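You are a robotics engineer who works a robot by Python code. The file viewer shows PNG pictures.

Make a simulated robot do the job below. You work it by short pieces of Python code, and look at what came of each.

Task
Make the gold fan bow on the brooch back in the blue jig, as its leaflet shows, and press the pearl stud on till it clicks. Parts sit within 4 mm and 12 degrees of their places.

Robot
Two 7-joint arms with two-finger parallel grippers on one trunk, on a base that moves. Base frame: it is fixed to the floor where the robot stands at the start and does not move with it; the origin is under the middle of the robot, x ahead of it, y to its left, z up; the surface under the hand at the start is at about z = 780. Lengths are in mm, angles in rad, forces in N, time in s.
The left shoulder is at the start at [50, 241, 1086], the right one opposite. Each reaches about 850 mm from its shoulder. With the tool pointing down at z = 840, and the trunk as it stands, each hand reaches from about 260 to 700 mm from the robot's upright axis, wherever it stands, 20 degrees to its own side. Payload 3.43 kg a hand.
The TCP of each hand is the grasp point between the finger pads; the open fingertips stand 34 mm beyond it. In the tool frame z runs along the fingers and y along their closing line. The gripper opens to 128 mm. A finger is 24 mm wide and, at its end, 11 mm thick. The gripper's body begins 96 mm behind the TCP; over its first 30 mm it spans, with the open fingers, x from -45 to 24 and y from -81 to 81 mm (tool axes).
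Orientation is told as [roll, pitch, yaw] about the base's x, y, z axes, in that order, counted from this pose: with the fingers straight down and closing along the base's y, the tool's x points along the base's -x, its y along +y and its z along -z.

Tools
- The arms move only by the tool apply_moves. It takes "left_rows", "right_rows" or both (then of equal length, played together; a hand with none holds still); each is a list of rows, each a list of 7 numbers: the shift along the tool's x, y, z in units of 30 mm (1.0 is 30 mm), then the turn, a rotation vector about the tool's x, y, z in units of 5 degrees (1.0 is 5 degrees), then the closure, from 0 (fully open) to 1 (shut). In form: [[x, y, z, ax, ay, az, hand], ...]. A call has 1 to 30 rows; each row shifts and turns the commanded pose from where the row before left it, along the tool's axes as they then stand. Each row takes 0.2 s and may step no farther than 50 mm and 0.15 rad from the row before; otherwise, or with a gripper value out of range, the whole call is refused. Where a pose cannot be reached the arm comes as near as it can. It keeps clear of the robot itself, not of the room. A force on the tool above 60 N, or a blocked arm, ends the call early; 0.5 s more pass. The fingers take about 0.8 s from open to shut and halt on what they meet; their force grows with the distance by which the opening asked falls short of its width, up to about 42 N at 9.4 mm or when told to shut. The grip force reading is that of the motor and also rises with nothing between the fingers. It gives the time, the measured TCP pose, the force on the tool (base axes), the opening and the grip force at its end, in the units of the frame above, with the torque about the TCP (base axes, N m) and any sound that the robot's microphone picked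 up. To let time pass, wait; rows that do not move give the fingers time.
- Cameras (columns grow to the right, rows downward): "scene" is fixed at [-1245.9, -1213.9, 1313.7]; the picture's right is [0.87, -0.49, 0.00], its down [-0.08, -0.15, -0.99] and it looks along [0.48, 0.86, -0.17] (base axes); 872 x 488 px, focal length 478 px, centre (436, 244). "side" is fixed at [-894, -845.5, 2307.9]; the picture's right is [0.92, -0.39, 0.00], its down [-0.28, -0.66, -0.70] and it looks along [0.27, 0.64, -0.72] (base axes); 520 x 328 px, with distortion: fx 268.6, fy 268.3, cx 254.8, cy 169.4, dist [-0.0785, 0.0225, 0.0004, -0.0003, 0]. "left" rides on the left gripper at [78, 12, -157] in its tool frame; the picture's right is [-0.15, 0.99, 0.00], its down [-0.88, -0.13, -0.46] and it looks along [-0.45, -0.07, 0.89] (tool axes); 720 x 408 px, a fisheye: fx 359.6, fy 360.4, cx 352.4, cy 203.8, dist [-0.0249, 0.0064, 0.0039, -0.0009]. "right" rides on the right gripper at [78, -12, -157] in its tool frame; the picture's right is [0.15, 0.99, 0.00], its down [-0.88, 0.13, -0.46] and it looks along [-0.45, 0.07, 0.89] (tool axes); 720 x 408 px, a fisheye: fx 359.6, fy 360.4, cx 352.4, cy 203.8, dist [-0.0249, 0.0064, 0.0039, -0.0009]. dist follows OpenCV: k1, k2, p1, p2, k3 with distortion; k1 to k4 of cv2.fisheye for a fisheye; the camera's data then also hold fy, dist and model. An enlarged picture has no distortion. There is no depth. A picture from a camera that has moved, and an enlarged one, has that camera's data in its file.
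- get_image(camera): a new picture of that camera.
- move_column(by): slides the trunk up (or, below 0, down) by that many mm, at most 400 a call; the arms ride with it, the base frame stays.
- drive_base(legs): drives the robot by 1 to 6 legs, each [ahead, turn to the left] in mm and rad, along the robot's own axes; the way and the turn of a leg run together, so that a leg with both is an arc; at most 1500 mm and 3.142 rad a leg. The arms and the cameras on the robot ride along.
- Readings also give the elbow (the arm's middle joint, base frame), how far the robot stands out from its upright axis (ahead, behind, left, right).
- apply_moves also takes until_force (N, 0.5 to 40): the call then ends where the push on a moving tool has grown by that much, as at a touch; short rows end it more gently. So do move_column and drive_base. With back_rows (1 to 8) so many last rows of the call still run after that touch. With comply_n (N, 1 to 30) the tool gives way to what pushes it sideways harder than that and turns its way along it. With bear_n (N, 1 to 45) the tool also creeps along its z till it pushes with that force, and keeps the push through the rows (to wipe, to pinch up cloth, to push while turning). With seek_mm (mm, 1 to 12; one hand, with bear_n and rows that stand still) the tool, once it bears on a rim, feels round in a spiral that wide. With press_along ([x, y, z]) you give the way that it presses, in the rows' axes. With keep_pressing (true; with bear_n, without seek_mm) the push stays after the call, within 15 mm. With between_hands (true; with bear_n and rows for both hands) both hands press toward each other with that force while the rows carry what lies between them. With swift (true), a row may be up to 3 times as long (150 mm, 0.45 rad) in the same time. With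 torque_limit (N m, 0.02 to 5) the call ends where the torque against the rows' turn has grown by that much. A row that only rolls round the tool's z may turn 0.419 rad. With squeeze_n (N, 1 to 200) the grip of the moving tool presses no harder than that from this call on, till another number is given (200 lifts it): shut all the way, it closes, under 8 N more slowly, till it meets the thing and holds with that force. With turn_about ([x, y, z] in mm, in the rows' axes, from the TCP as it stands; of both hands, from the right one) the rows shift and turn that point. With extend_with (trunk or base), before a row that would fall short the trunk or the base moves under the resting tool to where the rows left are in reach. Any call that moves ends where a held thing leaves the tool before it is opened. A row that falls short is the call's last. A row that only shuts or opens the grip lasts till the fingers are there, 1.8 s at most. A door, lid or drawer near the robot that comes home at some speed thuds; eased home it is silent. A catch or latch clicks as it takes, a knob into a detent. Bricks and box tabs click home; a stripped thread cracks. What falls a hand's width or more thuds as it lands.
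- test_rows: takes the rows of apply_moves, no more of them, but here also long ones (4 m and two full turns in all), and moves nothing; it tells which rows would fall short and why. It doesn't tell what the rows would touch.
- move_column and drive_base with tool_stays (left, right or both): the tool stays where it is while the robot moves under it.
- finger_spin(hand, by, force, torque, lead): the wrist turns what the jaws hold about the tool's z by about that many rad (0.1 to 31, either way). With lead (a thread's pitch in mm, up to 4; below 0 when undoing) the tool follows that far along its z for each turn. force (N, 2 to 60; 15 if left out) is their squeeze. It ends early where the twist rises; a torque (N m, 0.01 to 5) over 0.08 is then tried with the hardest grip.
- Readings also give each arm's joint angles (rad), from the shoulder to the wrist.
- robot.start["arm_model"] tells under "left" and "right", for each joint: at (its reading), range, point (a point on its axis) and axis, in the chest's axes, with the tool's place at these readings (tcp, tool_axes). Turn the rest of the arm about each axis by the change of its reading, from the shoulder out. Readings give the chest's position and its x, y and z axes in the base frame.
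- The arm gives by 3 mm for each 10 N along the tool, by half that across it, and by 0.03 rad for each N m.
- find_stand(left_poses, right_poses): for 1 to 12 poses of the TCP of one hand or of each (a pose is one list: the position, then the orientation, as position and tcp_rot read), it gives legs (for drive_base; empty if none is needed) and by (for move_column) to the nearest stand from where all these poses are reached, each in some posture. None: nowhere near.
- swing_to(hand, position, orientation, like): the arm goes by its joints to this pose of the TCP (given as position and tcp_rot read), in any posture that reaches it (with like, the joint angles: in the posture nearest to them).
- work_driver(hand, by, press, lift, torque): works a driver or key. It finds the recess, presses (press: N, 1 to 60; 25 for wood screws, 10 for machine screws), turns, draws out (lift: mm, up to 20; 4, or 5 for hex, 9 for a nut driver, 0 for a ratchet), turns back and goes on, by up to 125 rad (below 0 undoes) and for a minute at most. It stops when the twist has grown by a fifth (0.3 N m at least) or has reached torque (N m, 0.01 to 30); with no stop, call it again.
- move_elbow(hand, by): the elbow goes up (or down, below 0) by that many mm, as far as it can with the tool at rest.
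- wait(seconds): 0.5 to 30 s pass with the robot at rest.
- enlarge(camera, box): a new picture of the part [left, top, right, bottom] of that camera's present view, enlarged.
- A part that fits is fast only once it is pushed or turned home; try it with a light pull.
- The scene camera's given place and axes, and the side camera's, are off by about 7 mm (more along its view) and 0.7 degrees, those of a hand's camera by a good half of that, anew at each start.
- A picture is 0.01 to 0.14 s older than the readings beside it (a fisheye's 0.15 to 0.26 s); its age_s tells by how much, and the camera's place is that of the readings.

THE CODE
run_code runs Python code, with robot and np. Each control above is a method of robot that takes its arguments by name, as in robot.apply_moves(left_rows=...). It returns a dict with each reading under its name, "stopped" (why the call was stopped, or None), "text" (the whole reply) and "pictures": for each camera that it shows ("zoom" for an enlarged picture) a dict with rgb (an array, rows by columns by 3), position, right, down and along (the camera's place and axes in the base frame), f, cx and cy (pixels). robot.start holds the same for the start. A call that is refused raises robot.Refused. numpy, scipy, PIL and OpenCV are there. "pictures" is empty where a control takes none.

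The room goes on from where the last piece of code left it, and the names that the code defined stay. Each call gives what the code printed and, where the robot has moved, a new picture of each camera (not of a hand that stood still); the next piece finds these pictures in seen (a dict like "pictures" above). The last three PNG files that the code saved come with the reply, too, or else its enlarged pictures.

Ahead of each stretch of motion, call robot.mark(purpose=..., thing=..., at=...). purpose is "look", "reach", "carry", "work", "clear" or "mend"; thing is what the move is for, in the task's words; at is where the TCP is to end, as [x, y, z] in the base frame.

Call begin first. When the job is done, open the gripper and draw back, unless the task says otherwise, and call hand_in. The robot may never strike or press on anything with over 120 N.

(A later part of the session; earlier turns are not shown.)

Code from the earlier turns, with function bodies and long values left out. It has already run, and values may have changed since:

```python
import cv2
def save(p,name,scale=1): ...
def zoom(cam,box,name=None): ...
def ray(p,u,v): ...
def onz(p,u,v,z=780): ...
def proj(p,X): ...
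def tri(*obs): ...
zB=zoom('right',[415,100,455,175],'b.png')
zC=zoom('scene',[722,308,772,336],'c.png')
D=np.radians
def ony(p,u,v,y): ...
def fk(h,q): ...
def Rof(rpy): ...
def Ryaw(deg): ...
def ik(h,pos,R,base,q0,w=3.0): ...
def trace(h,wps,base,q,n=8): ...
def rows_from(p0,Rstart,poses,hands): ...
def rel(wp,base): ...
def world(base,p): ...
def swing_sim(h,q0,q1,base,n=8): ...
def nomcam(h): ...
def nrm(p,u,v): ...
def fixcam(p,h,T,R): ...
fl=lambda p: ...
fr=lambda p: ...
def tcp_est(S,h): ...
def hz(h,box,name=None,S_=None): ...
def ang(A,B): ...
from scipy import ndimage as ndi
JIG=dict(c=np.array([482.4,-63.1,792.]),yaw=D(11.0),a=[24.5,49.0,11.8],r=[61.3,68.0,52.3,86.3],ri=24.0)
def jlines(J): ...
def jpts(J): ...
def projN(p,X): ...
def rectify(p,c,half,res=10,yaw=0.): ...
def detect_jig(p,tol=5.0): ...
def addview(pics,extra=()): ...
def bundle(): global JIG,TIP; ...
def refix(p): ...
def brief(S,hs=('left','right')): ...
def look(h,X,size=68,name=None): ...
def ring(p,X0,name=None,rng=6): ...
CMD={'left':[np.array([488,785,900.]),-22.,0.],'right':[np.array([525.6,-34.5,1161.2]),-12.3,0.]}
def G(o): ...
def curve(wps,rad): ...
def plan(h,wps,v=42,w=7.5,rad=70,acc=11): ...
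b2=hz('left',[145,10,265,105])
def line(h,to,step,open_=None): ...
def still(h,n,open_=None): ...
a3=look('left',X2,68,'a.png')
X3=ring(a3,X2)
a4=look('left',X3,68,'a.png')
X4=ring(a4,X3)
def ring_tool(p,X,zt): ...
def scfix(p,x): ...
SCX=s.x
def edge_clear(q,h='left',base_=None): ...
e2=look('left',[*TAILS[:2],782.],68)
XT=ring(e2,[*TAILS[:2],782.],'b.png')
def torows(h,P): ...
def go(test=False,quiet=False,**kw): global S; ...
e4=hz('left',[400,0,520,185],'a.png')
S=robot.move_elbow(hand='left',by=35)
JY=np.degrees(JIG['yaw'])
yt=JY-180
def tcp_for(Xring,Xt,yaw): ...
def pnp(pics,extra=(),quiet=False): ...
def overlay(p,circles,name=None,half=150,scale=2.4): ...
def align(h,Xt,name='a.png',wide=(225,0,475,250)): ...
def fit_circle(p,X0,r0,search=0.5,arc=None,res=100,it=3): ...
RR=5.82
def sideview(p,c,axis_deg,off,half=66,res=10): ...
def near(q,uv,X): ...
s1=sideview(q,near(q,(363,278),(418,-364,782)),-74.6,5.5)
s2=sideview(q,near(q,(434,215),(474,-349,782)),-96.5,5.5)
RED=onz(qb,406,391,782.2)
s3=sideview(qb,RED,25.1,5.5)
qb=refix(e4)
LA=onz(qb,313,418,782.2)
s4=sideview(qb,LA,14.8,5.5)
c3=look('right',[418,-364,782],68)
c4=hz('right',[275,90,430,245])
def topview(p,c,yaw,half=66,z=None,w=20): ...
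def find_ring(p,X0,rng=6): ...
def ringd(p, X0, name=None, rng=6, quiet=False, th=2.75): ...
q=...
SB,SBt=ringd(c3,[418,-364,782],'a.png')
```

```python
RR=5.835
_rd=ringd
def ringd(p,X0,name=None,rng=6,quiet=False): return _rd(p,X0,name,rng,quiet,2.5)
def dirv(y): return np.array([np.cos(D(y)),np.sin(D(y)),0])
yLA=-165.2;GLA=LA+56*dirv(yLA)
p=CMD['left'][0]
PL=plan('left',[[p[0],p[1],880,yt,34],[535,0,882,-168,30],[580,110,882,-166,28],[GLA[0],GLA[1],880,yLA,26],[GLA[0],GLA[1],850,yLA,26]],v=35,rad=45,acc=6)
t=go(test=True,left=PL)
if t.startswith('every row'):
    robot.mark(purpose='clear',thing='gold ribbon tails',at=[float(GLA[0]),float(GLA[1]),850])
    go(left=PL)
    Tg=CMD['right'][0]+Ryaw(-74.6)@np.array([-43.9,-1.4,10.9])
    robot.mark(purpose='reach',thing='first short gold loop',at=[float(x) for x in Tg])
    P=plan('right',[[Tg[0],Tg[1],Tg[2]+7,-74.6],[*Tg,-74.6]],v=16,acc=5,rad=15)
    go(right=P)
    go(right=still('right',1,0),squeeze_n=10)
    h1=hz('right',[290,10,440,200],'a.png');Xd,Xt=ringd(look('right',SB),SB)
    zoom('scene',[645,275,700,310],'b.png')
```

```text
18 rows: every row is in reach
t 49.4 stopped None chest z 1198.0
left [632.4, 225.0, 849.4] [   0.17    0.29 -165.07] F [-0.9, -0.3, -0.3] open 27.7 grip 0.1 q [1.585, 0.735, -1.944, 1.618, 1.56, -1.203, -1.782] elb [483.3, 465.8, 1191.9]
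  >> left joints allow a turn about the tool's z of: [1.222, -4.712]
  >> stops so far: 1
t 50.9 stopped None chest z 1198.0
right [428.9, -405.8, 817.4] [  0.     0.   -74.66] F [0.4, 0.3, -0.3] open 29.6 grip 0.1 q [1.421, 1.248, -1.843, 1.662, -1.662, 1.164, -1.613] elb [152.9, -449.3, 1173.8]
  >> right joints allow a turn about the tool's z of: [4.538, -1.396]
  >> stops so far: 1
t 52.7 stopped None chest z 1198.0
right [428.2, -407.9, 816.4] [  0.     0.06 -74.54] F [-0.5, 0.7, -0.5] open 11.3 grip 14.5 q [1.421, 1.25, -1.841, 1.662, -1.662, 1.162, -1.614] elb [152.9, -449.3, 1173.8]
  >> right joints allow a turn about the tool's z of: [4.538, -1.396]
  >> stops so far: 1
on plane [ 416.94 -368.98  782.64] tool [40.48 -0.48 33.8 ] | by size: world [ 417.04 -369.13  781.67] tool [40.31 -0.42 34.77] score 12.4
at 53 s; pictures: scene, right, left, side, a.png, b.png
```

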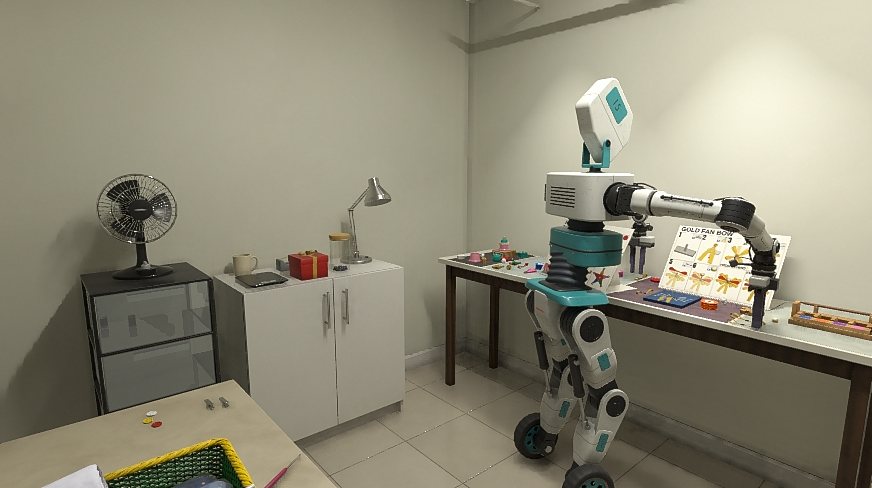

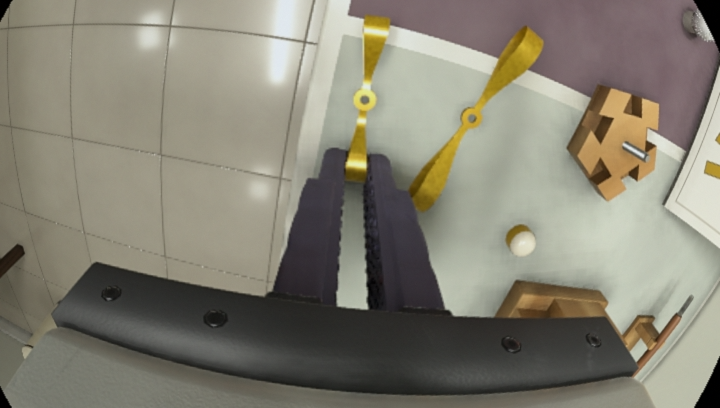

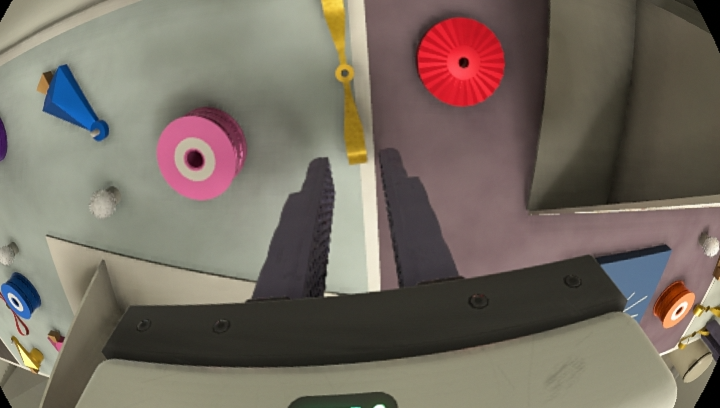

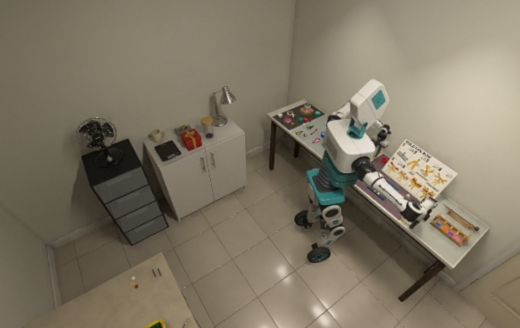

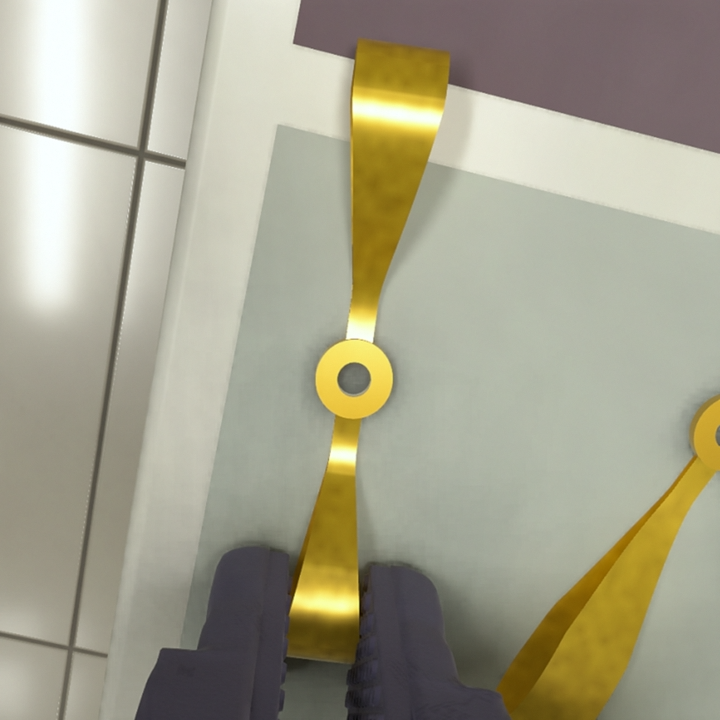

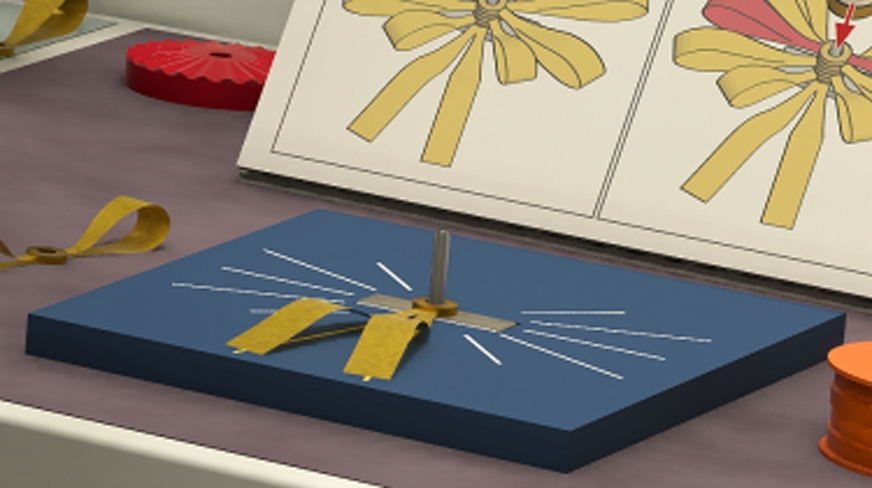

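```python
LB,_=ringd(look('right',[474,-349,782]),[474,-349,782]);LB=ringd.plane.copy()
k1=hz('right',[395,15,560,220]);k2=look('right',[545,-400,785],68)
XtS=Xt.copy();p=CMD['right'][0]
ys1=JY+90+49-180
Th=tcp_for(TIP+[0,0,2.5+6],XtS,ys1)
robot.mark(purpose='carry',thing='first short gold loop',at=[float(Th[0]),float(Th[1]),831])
P=plan('right',[[*(p+[0,0,22]),-74.6],[*(p+[10,14,36]),-73]],v=14,acc=4,rad=12)
go(right=np.vstack([P,P[-1:]]))
T,R=tcp_est(S,'right');Xg=T+R@XtS;Xd,Xt=ringd(look('right',Xg),Xg,rng=3)
h2=hz('right',[290,10,440,200]);save(np.hstack([h1['rgb'],h2['rgb']]),'a.png');save(np.hstack([k1['rgb'],k2['rgb']]),'b.png')
zoom('scene',[722,295,782,330],'c.png')
```

```text
on plane [ 473.59 -353.27  782.  ] tool [40.52 58.31 34.44] | by size: world [ 473.78 -353.3   781.53] tool [40.44 58.49 34.91] score 10.1
t 54.4 stopped None chest z 1198.0
right [436.9, -393.3, 853.6] [  0.11   0.06 -73.34] F [-0.4, 0.0, 1.1] open 11.3 grip 14.9 q [1.48, 1.253, -1.798, 1.723, -1.651, 1.264, -1.592] elb [156.0, -449.6, 1180.4]
  >> right joints allow a turn about the tool's z of: [4.538, -1.396]
  >> stops so far: 1
on plane [ 424.98 -354.75  818.87] tool [40.32 -0.43 34.77] | by size: world [ 424.98 -354.75  818.88] tool [40.32 -0.43 34.76] score 11.1
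at 54 s; pictures: scene, right, side, a.png, b.png, c.png
```

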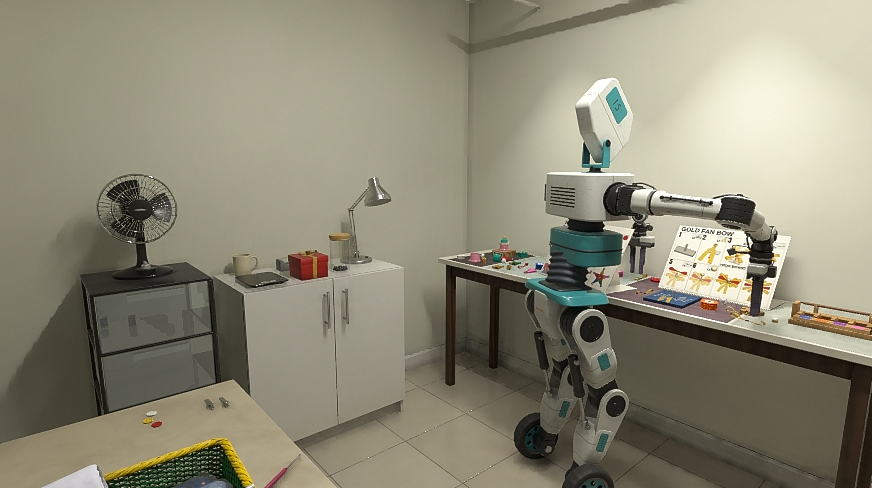

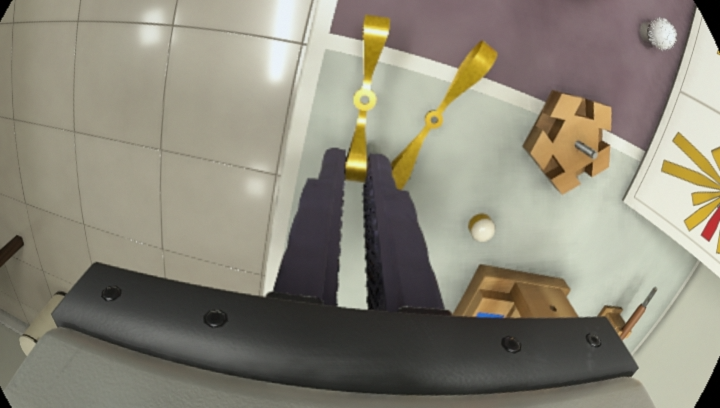

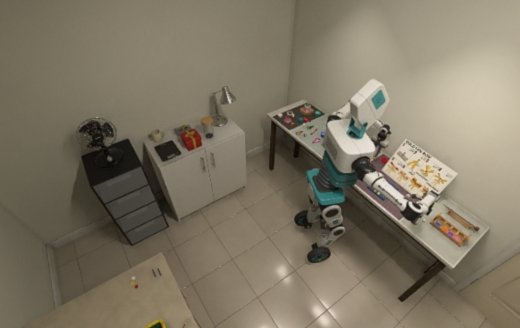

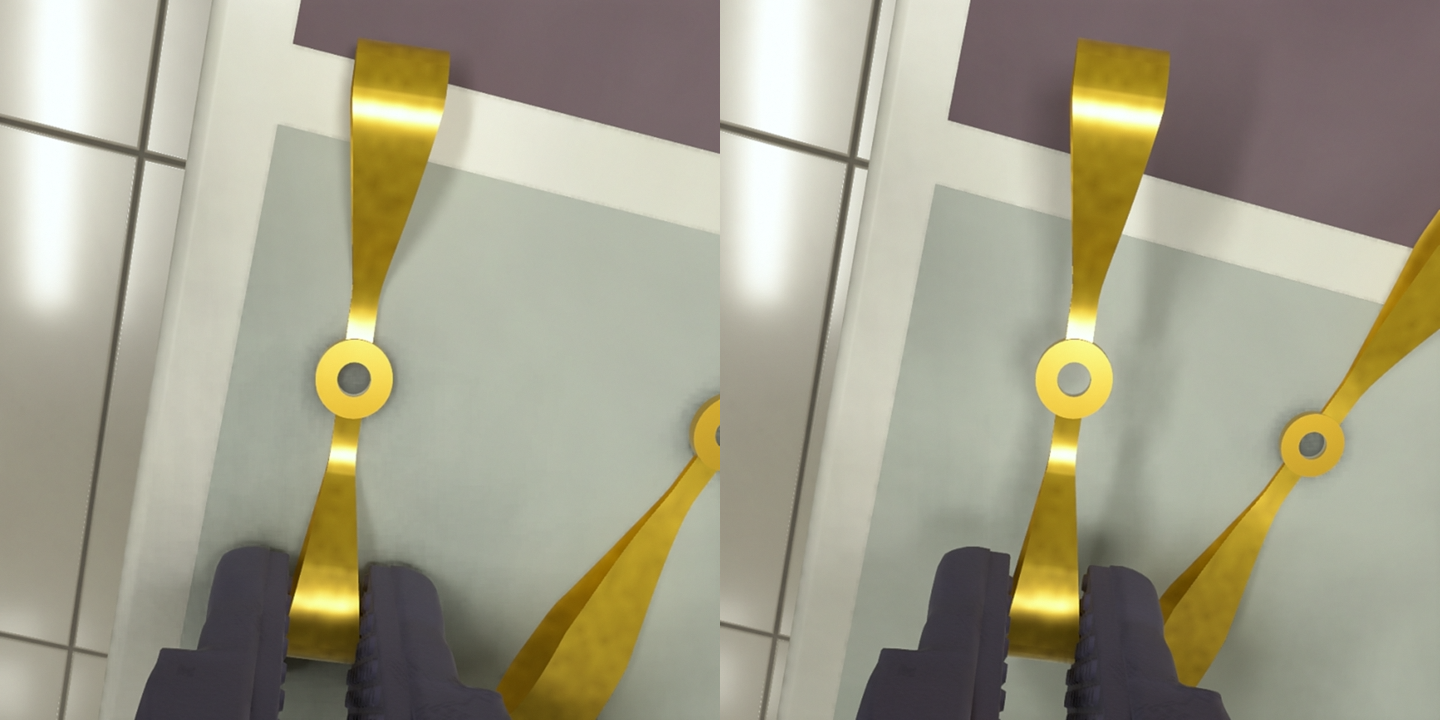

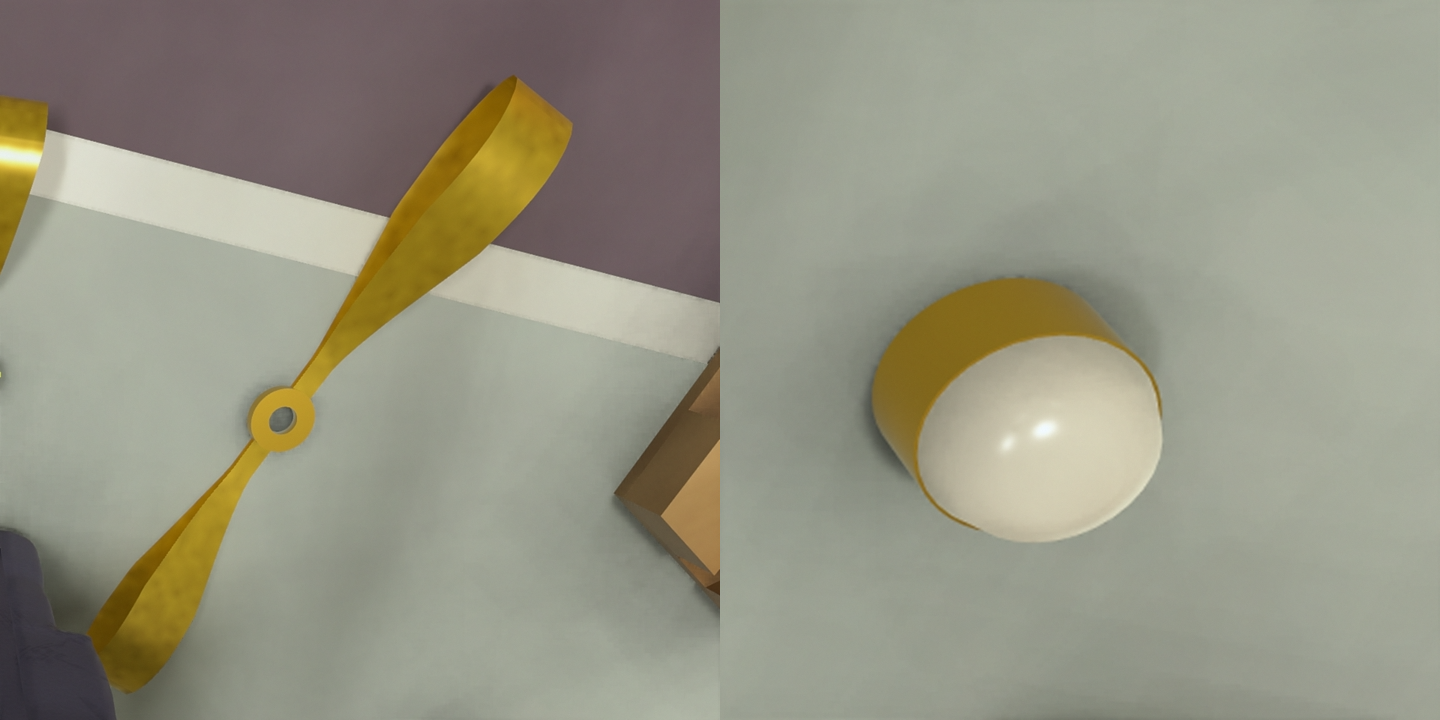

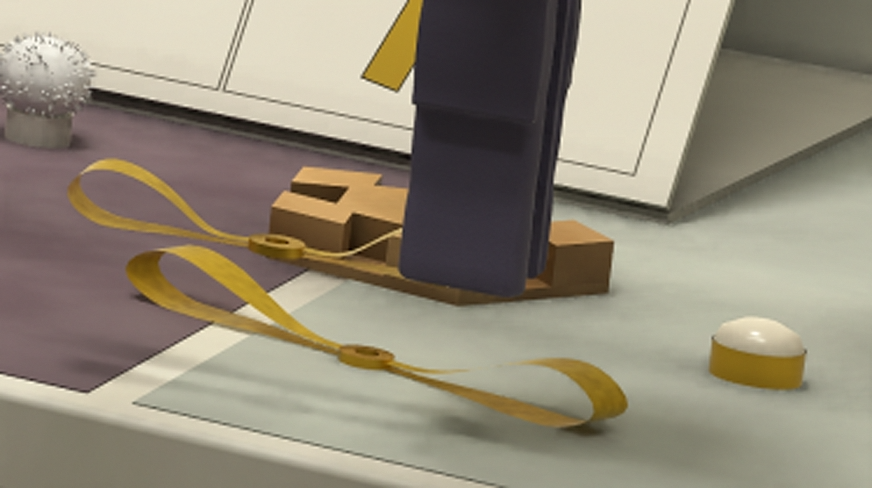

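```python
def hold(P,n=1): return np.vstack([P]+[P[-1:]]*n)
def align(h,Xt,name='a.png'):
    T,R=tcp_est(S,h);Xg=T+R@Xt
    g1=look(h,Xg,68);Xc,Xtc=ringd(g1,Xg,rng=3);g2=look(h,JIG['c'],270)
    T,R=pnp([g1,g2]);gq=fixcam(g1,h,T,R);Xr=T+R@Xtc
    print('ring - tip',Xr-TIP,'ring top over jig',round(Xr[2]-JIG['c'][2],2))
    im=overlay(gq,[(Xr,2.54,(255,0,0)),(Xr,RR,(255,0,0)),(TIP,1.0,(0,255,0)),(TIP-[0,0,2],2.0,(0,255,255))],None,half=120,scale=3)
    save(np.hstack([im,g2['rgb']]),name);align.gq=gq;align.TR=(T,R);align.g2=fixcam(g2,h,T,R)
    return Xr-TIP,Xtc,(g1,g2)
POST=TIP+[-0.3,0.3,0]
Th=tcp_for(POST+[0,0,2.5+5],XtS,ys1);p=CMD['right'][0]
P=plan('right',[[p[0]+15,p[1]+50,876,-66],[Th[0],Th[1],876,ys1],[*Th,ys1]],v=36,acc=6,rad=40)
go(right=hold(P))
err,Xt,gg=align('right',XtS)
```

```text
t 57.8 stopped None chest z 1196.7
right [516.1, -85.0, 858.4] [  0.29   0.17 -30.42] F [0.8, 0.2, 1.3] open 11.3 grip 14.9 q [1.48, 0.487, -1.78, 1.728, -1.691, 1.328, -1.562] elb [352.8, -327.6, 1167.8]
  >> right joints allow a turn about the tool's z of: [4.538, -1.396]
  >> stops so far: 1
on plane [481.12 -64.73 823.75] tool [40.32 -0.41 34.77] | by size: world [481.05 -64.72 824.11] tool [40.39 -0.43 34.41] score 14.1
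22 pts, rms 0.42 max 1.4 T [516.28 -84.41 858.11] dT [ 0.18  0.59 -0.29] rpy [  0.27   0.2  -30.36]
ring - tip [-0.15  1.44  8.96] ring top over jig 33.39
at 58 s; pictures: scene, right, side, a.png
```

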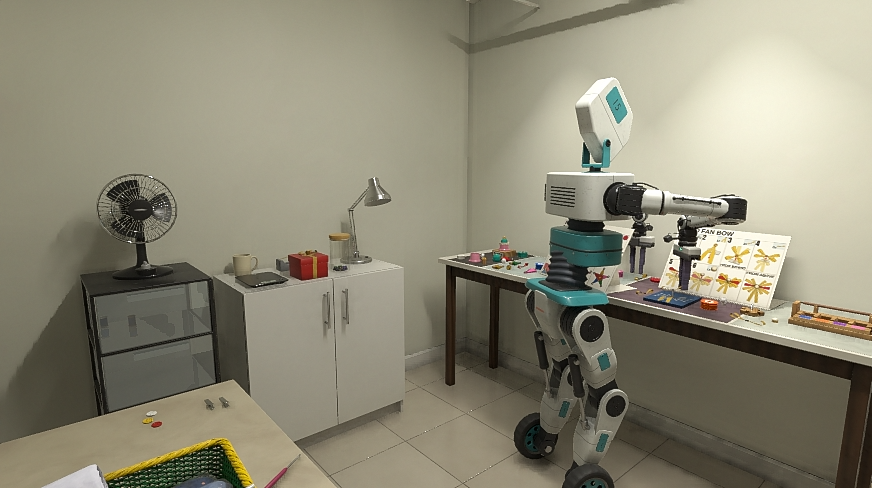

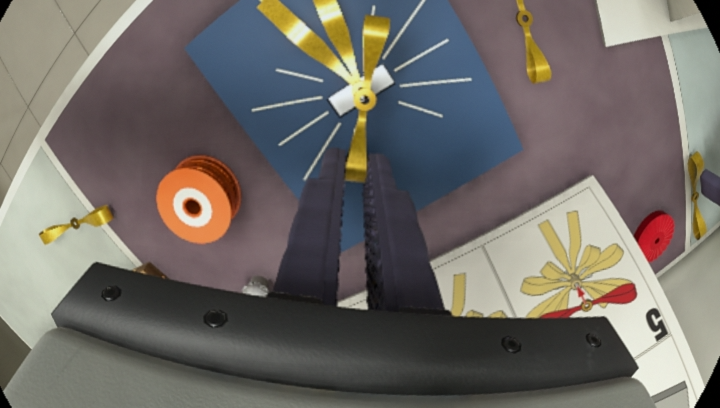

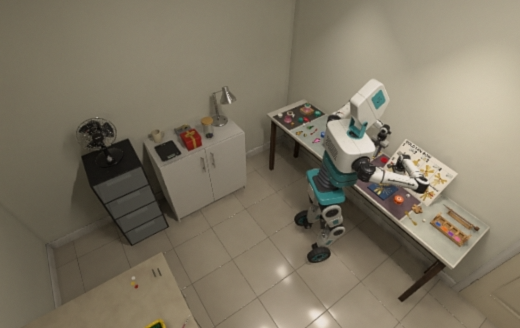

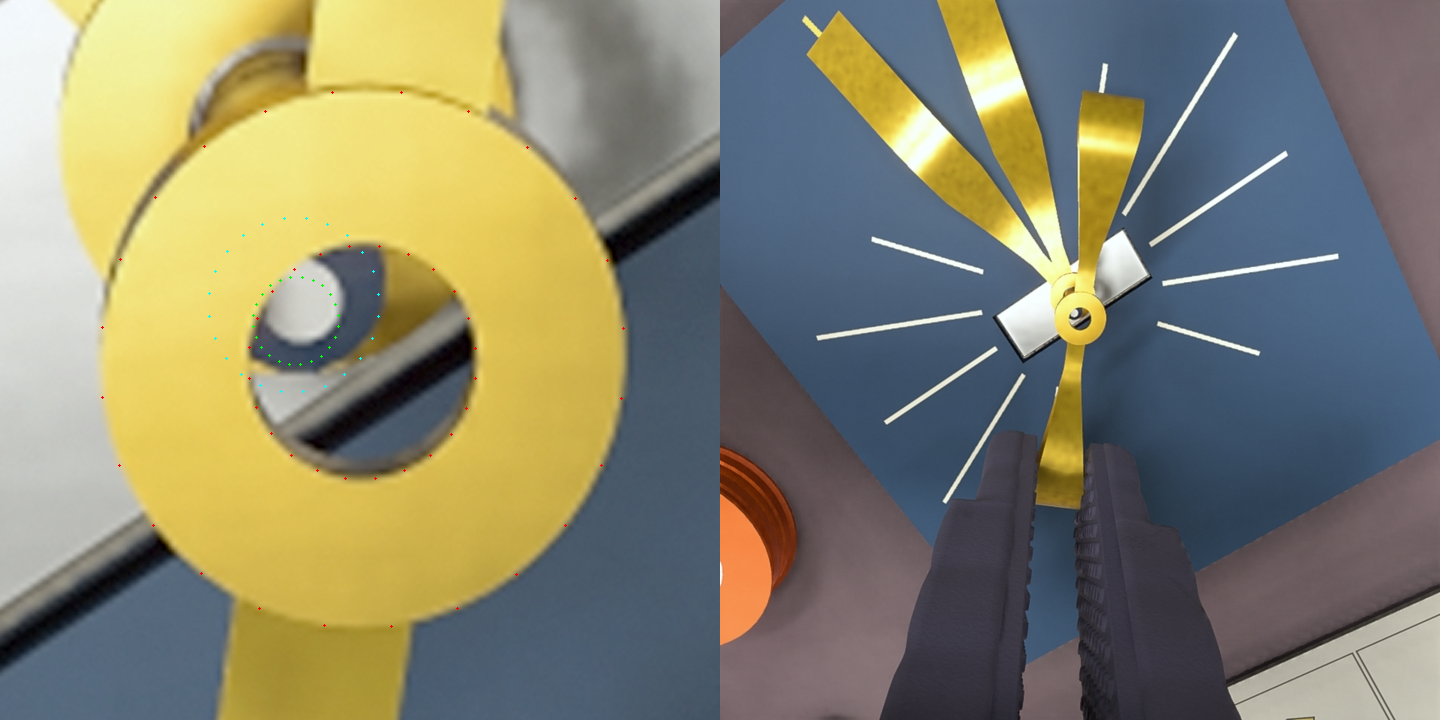

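```python
SA,_=ringd(look('right',[472,57,782]),[472,57,782]);SA=ringd.plane.copy()
def nudge(h,dx,dy,dz):
    p,y,g=CMD[h];n=max(3,int(np.ceil(abs(dz)/2.2)))
    return hold(np.array([[*(p+[dx*min(1,2*t),dy*min(1,2*t),dz*t]),y,g] for t in np.arange(1,n+1)/n]))
go(right=nudge('right',-0.1,-1.1,-6.2))
err,Xt,gg=align('right',XtS)
```

```text
on plane [471.48  54.33 782.  ] tool [108.8   97.16  77.21] | by size: world [471.55  54.68 781.29] tool [108.92  97.5   77.93] score 10.5
t 58.7 stopped None chest z 1196.7
right [515.8, -84.9, 851.7] [ -0.23   0.17 -30.42] F [0.0, 0.2, 1.0] open 11.3 grip 14.5 q [1.47, 0.482, -1.789, 1.714, -1.7, 1.326, -1.566] elb [355.7, -326.7, 1162.7]
  >> right joints allow a turn about the tool's z of: [4.538, -1.396]
  >> stops so far: 1
on plane [480.66 -64.9  817.05] tool [40.32 -0.41 34.77] | by size: world [480.6  -64.88 817.43] tool [40.39 -0.43 34.39] score 14.4
23 pts, rms 0.55 max 1.6 T [515.5  -85.74 852.64] dT [-0.3  -0.84  0.94] rpy [ -0.21   0.19 -30.41]
ring - tip [-1.06 -0.11  3.5 ] ring top over jig 27.93
at 59 s; pictures: scene, right, side, a.png
```

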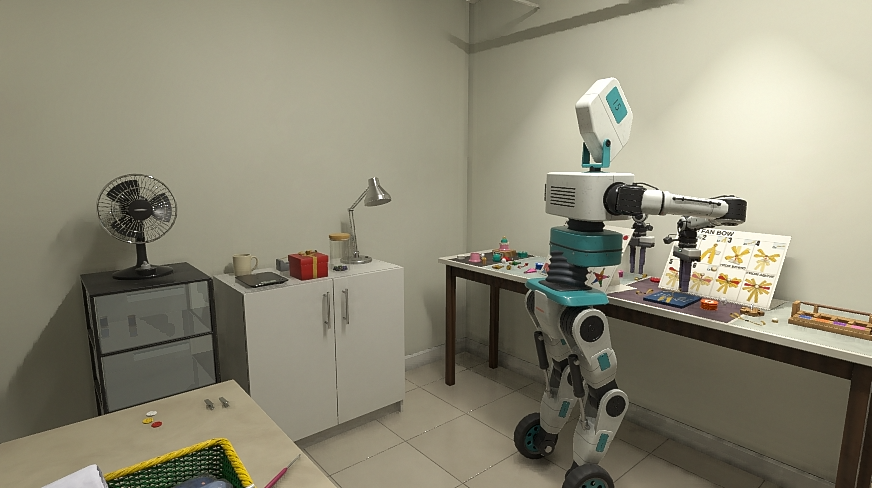

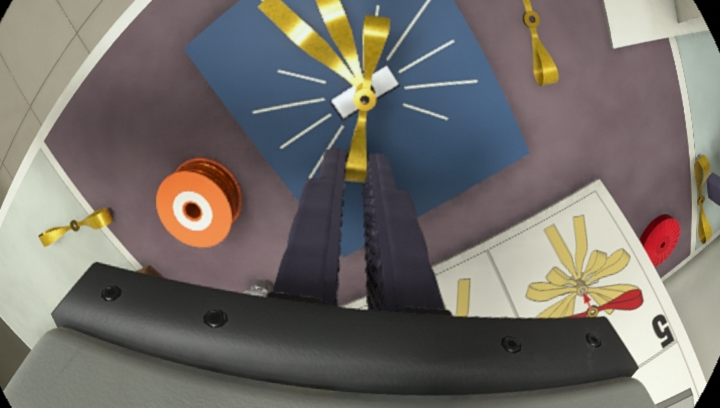

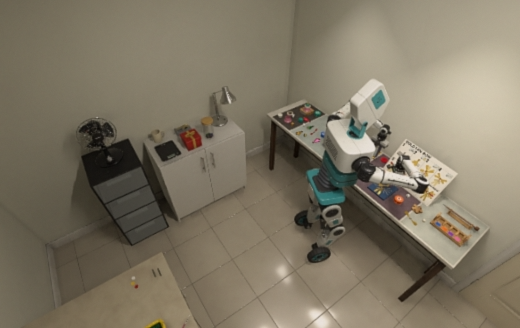

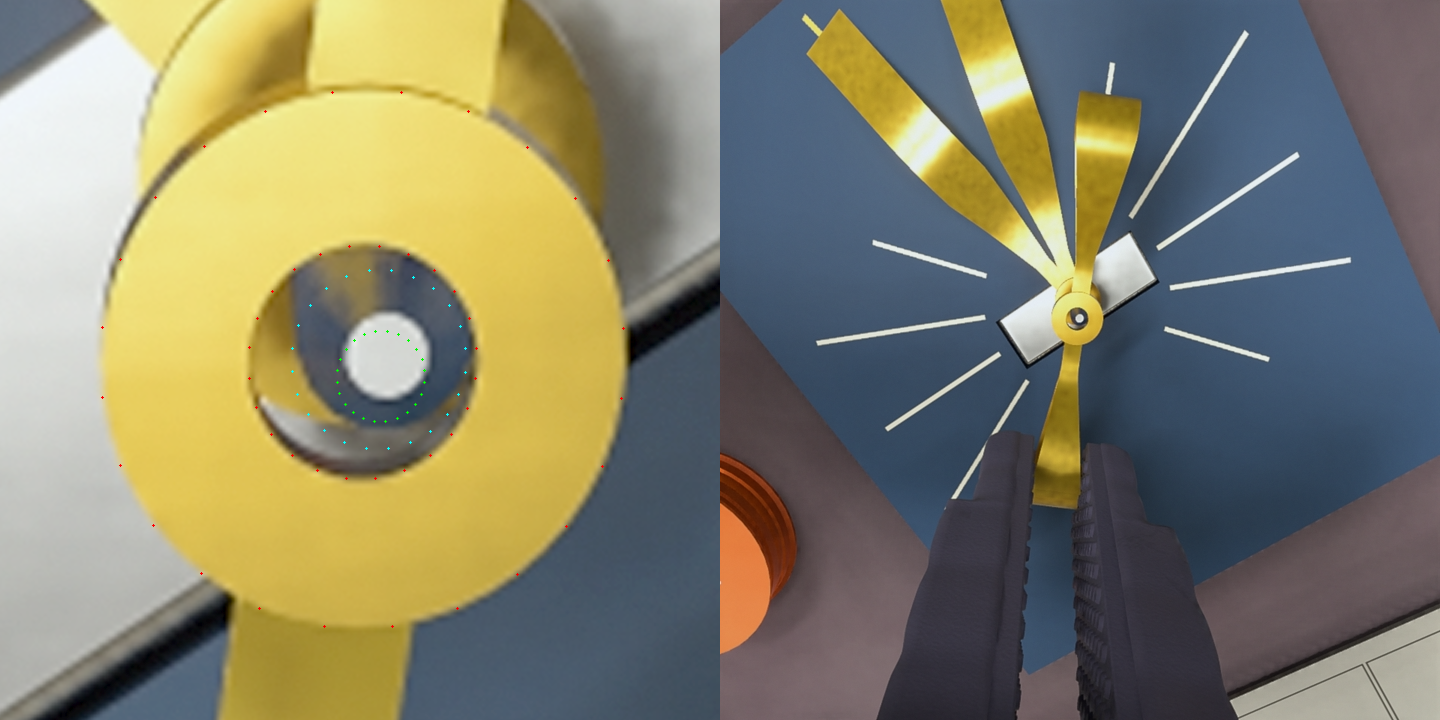

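```python
def slide(h,dx,dy,depth,over=1.5,force=2.5):
    p,y,g=CMD[h];zz=[0.6,2.0,4.0];z=4.0
    while depth-z>7: z+=3;zz.append(z)
    while z<depth+over-0.05: z=min(z+(2 if depth-z>4 else 1.1),depth+over);zz.append(z)
    P=np.array([[*(p+[dx*min(1,0.6*(i+1)),dy*min(1,0.6*(i+1)),-z]),y,g] for i,z in enumerate(zz)])
    go(**{h:hold(P)},until_force=force);print('went down',round(p[2]-CMD[h][0][2],1))
slide('right',0.85,0.2,22.0)
err,Xt,gg=align('right',XtS)
zoom('scene',[645,275,700,310],'b.png')
```

```text
t 61.9 stopped stopped in row 14 (right hand): the force on the tool changed by as much as was asked; the commanded pose now lies on the row's line, as far along as the tool got chest z 1196.6
right [516.4, -86.5, 831.3] [ -0.23   0.17 -30.42] F [0.2, -0.1, 2.1] open 11.3 grip 14.6 q [1.433, 0.469, -1.806, 1.686, -1.731, 1.293, -1.571] elb [355.5, -321.9, 1152.1]
  >> right joints allow a turn about the tool's z of: [4.887, -1.396]
  >> stops so far: 1
  >> stopped in row 14 (right hand): the force on the tool changed by as much as was asked; the commanded pose now lies on the row's line, as far along as the tool got
went down 19.7
on plane [481.3  -66.51 796.65] tool [40.29 -0.4  34.77] | by size: world [481.2  -66.48 797.19] tool [40.39 -0.43 34.24] score 12.6
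20 pts, rms 0.51 max 1.2 T [516.7  -85.96 829.95] dT [ 0.3   0.54 -1.35] rpy [ -0.21   0.22 -30.38]
ring - tip [  0.12  -0.34 -19.01] ring top over jig 5.42
at 62 s; pictures: scene, right, side, a.png, b.png
```

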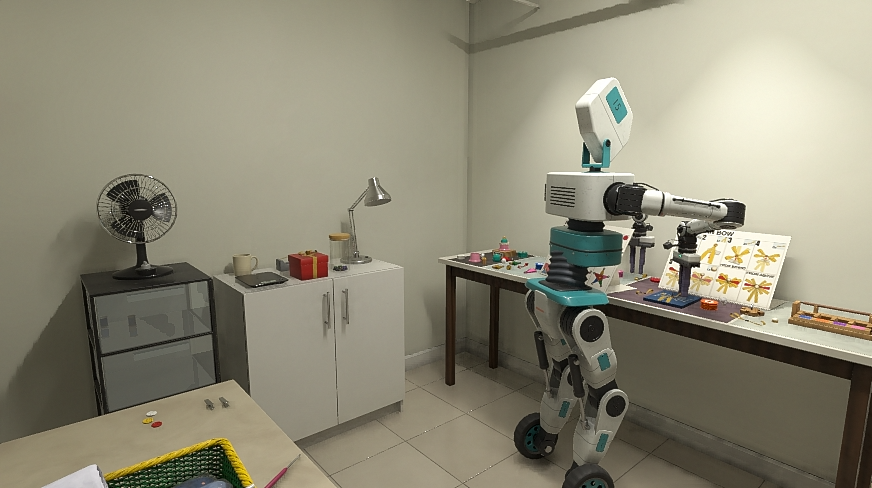

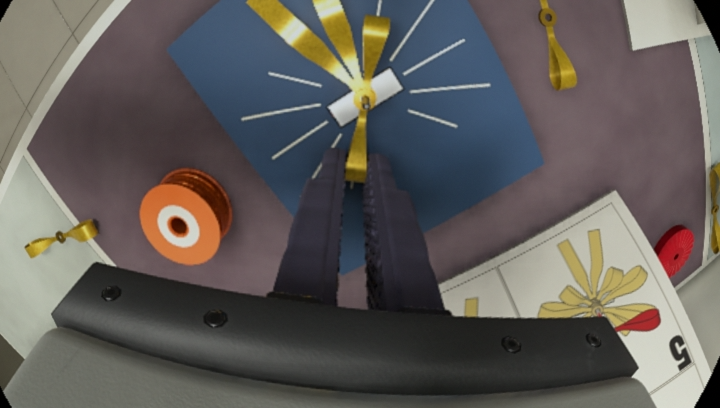

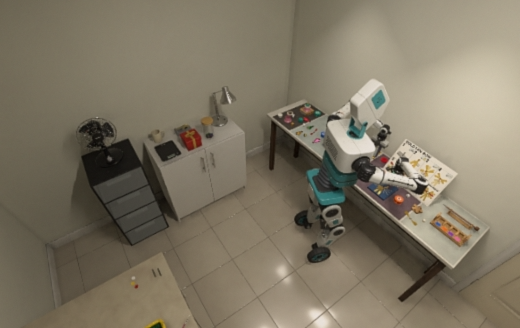

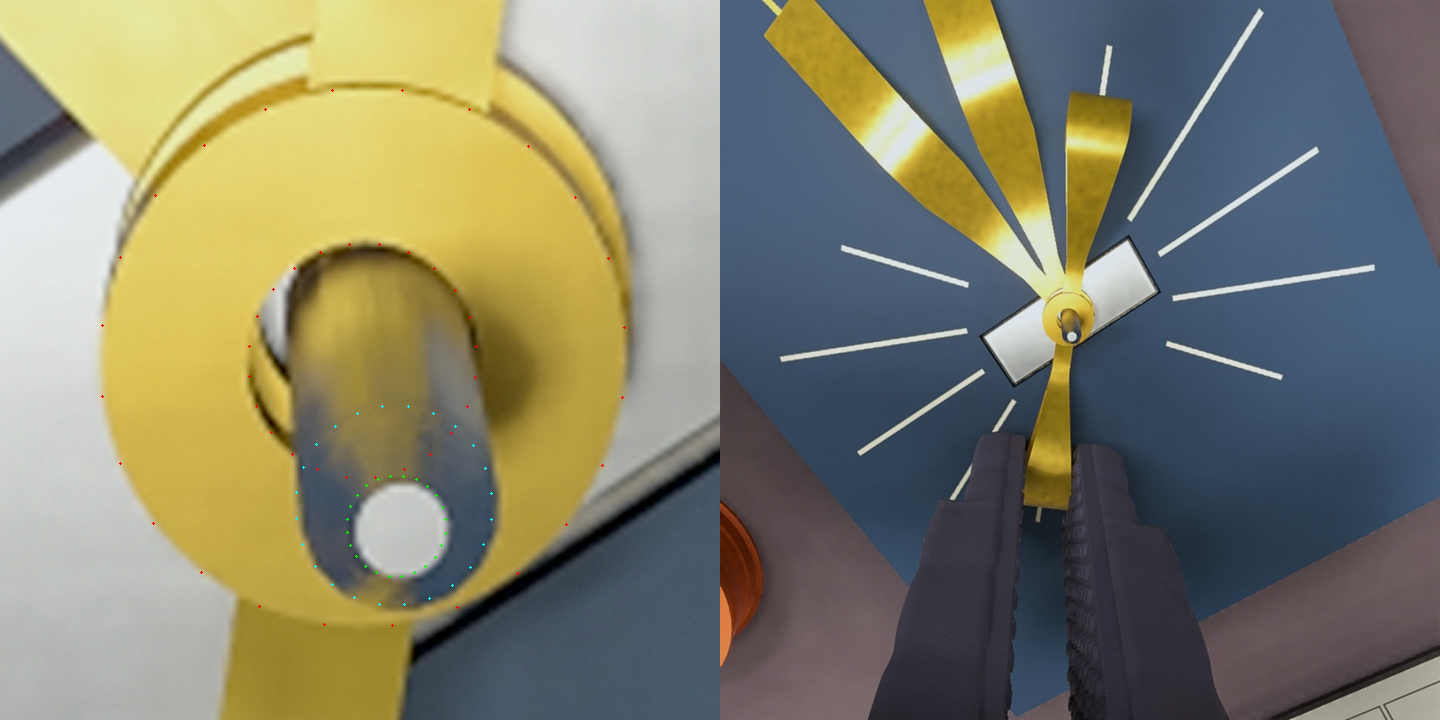

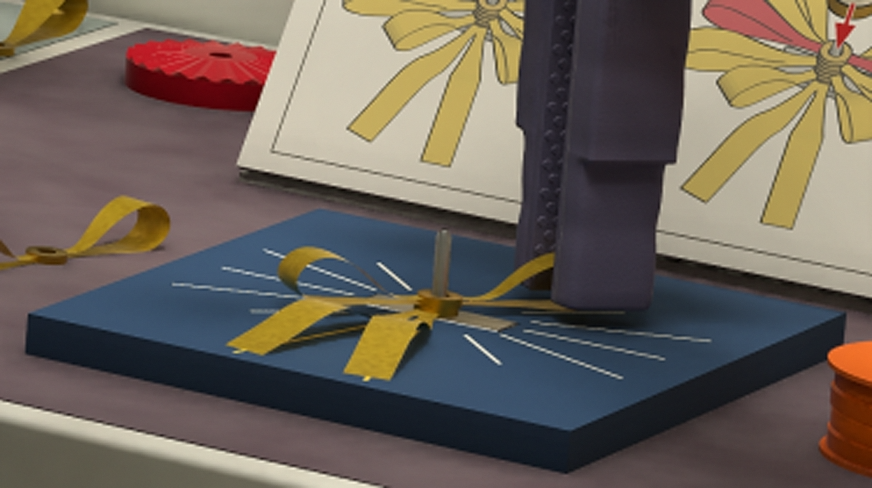

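```python
def axis_of(p,c,yaw,L):
    # direction of a loop from its narrow necks and bodies, seen from above
    im,back=rectify(p,[c[0],c[1],c[2]+5],L+6,10,yaw=D(yaw));f=im.astype(float);n=im.shape[0]//2
    m=((f[...,0]-f[...,2])>0.45*f[...,0])&(f[...,0]>40);m[:,:n-130]=0;m[:,n+130:]=0;E=[]
    for s in (1,-1):
        rows=slice(*sorted((n+s*int((L-9)*10),n+s*int((L-3)*10))));rr,cc=np.nonzero(m[rows]);E.append(back(cc.mean(),rr.mean()+rows.start))
    return ang(E[1],E[0])
ySA=axis_of(fr(zB),onz(fr(zB),328,364,782),-3.6,44);yLB=axis_of(k1,LB,-96.5,59);print(ySA,yLB)
GSA=SA+40*dirv(ySA);GSA[2]=782+31.3+5
p=CMD['right'][0]
P1=hold(still('right',1,22))
P2=plan('right',[[p[0],p[1],866,ys1,22],[GSA[0],GSA[1],862,ySA,26],[*GSA,ySA,26]],v=30,acc=5,rad=25)
CMD['right'][2]=G(22);P2=plan('right',[[p[0],p[1],868,ys1,22],[GSA[0],GSA[1],866,ySA,26],[*GSA,ySA,26]],v=30,acc=5,rad=22)
t=go(test=True,right=P2)
if t.startswith('every row'):
    robot.mark(purpose='clear',thing='first short gold loop',at=[float(p[0]),float(p[1]),868])
    go(right=still('right',1,22))
    robot.mark(purpose='reach',thing='second short gold loop',at=[float(x) for x in GSA])
    go(right=hold(P2))
    Xd,Xt=ringd(look('right',SA),SA)
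    zoom('scene',[630,270,700,310],'b.png')
else: CMD['right'][2]=1.0
```

```text
-4.9 -97.0
13 rows: every row is in reach
t 62.7 stopped None chest z 1196.7
right [516.4, -86.5, 831.3] [ -0.23   0.17 -30.42] F [-0.2, 0.0, -1.0] open 22.0 grip 0.1 q [1.433, 0.469, -1.806, 1.686, -1.731, 1.293, -1.571] elb [355.5, -321.9, 1152.1]
  >> right joints allow a turn about the tool's z of: [4.887, -1.396]
  >> stops so far: 1
t 65.6 stopped None chest z 1196.7
right [510.7, 51.1, 818.9] [-0.29  0.17 -5.27] F [-0.4, -0.4, -0.5] open 25.4 grip 0.1 q [1.389, 0.086, -1.812, 1.503, -1.738, 1.311, -1.803] elb [402.2, -215.9, 1137.7]
  >> right joints allow a turn about the tool's z of: [5.411, -1.222]
  >> stops so far: 1
on plane [471.13  54.71 782.  ] tool [39.63  0.14 37.02] | by size: world [471.22  54.73 781.49] tool [39.53  0.17 37.53] score 14.5
at 66 s; pictures: scene, right, side, b.png
```

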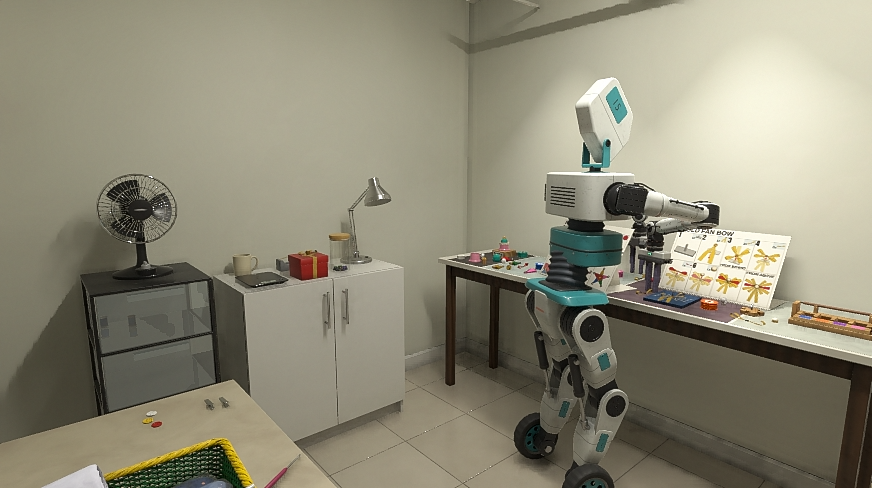

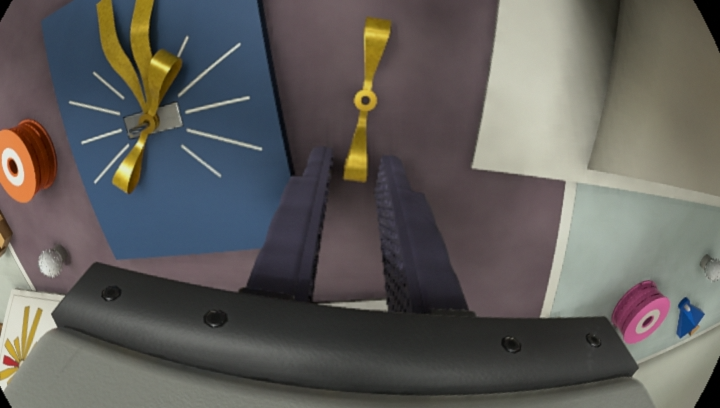

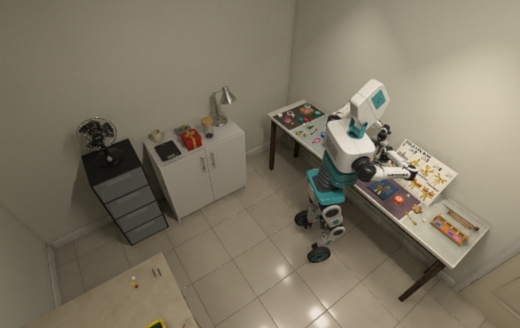

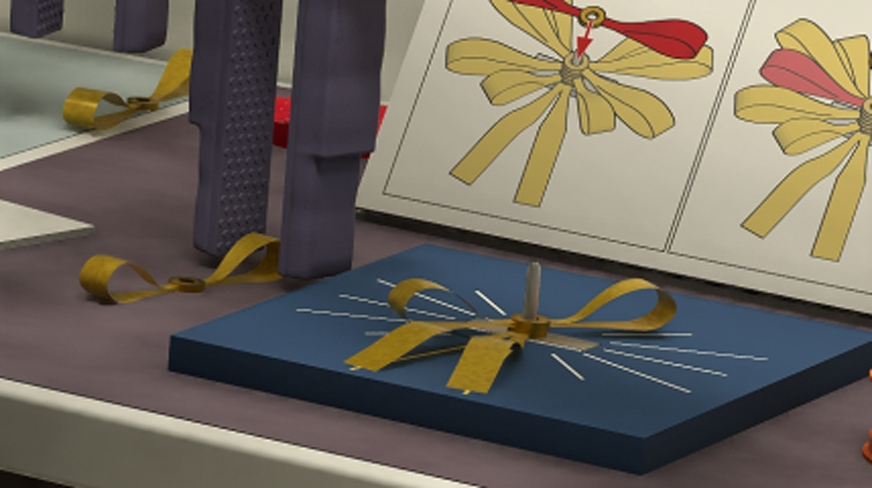

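```python
def plan_view(q,z,lines=True,half=95,res=4):
    im,_=rectify(q,[*JIG['c'][:2],z],half,res,yaw=JIG['yaw']);im=im.copy();c=half*res
    for a,ro in jlines(JIG):
        for r_ in np.arange(8,ro,2.0): cv2.circle(im,(int(round(c-r_*res*np.sin(D(a)))),int(round(c-r_*res*np.cos(D(a))))),1,(255,0,255),-1)
    return im
w=look('right',JIG['c'],230);T,R=pnp([w]);save(plan_view(fixcam(w,'right',T,R),JIG['c'][2]+2.9+7.3),'b.png')
go(right=hold(still('right',1,0)),squeeze_n=10)
Xd,XtS=ringd(look('right',SA),SA)
ys2=JY+90-49-180
Th=tcp_for(TIP+[0,0,2.5+2.5],XtS,ys2);p=CMD['right'][0]
P=plan('right',[[p[0],p[1],874,ySA],[Th[0],Th[1],874,ys2],[*Th,ys2]],v=36,w=8,acc=6,rad=16)
t=go(test=True,right=hold(P))
if t.startswith('every row') and 9<S['right_opening']<13:
    robot.mark(purpose='carry',thing='second short gold loop',at=[float(Th[0]),float(Th[1]),836])
    go(right=hold(P))
    err,Xt,gg=align('right',XtS)
```

```text
17 pts, rms 0.38 max 0.9 T [511.1   51.92 818.77] dT [ 0.4   0.82 -0.13] rpy [-0.26  0.31 -5.18]
t 67.2 stopped None chest z 1196.7
right [510.7, 51.2, 818.9] [-0.29  0.17 -5.27] F [0.0, -0.6, 0.6] open 11.3 grip 16.9 q [1.389, 0.086, -1.812, 1.503, -1.738, 1.311, -1.803] elb [402.2, -215.9, 1137.7]
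  >> right joints allow a turn about the tool's z of: [5.411, -1.222]
  >> stops so far: 1
on plane [471.4   54.72 782.  ] tool [39.35  0.08 37.02] | by size: world [471.21  54.69 783.02] tool [39.54  0.03 35.99] score 14.5
24 rows: every row is in reach
t 72.2 stopped None chest z 1193.7
right [457.0, -97.5, 856.6] [   0.06   -0.11 -128.23] F [-0.3, -0.4, 0.2] open 11.3 grip 16.6 q [1.408, 0.623, -1.726, 1.976, -1.794, 1.396, 0.265] elb [322.7, -360.6, 1148.7]
  >> right joints allow a turn about the tool's z of: [2.793, -3.316]
  >> stops so far: 1
on plane [481.5  -66.53 820.53] tool [39.56  0.04 35.99] | by size: world [481.52 -66.47 820.86] tool [39.62  0.03 35.66] score 15.0
16 pts, rms 0.66 max 1.9 T [456.42 -95.94 856.27] dT [-0.58  1.56 -0.33] rpy [   0.04   -0.1  -128.24]
ring - tip [-0.4   0.7   5.65] ring top over jig 30.08
at 72 s; pictures: scene, right, side, b.png, a.png
```

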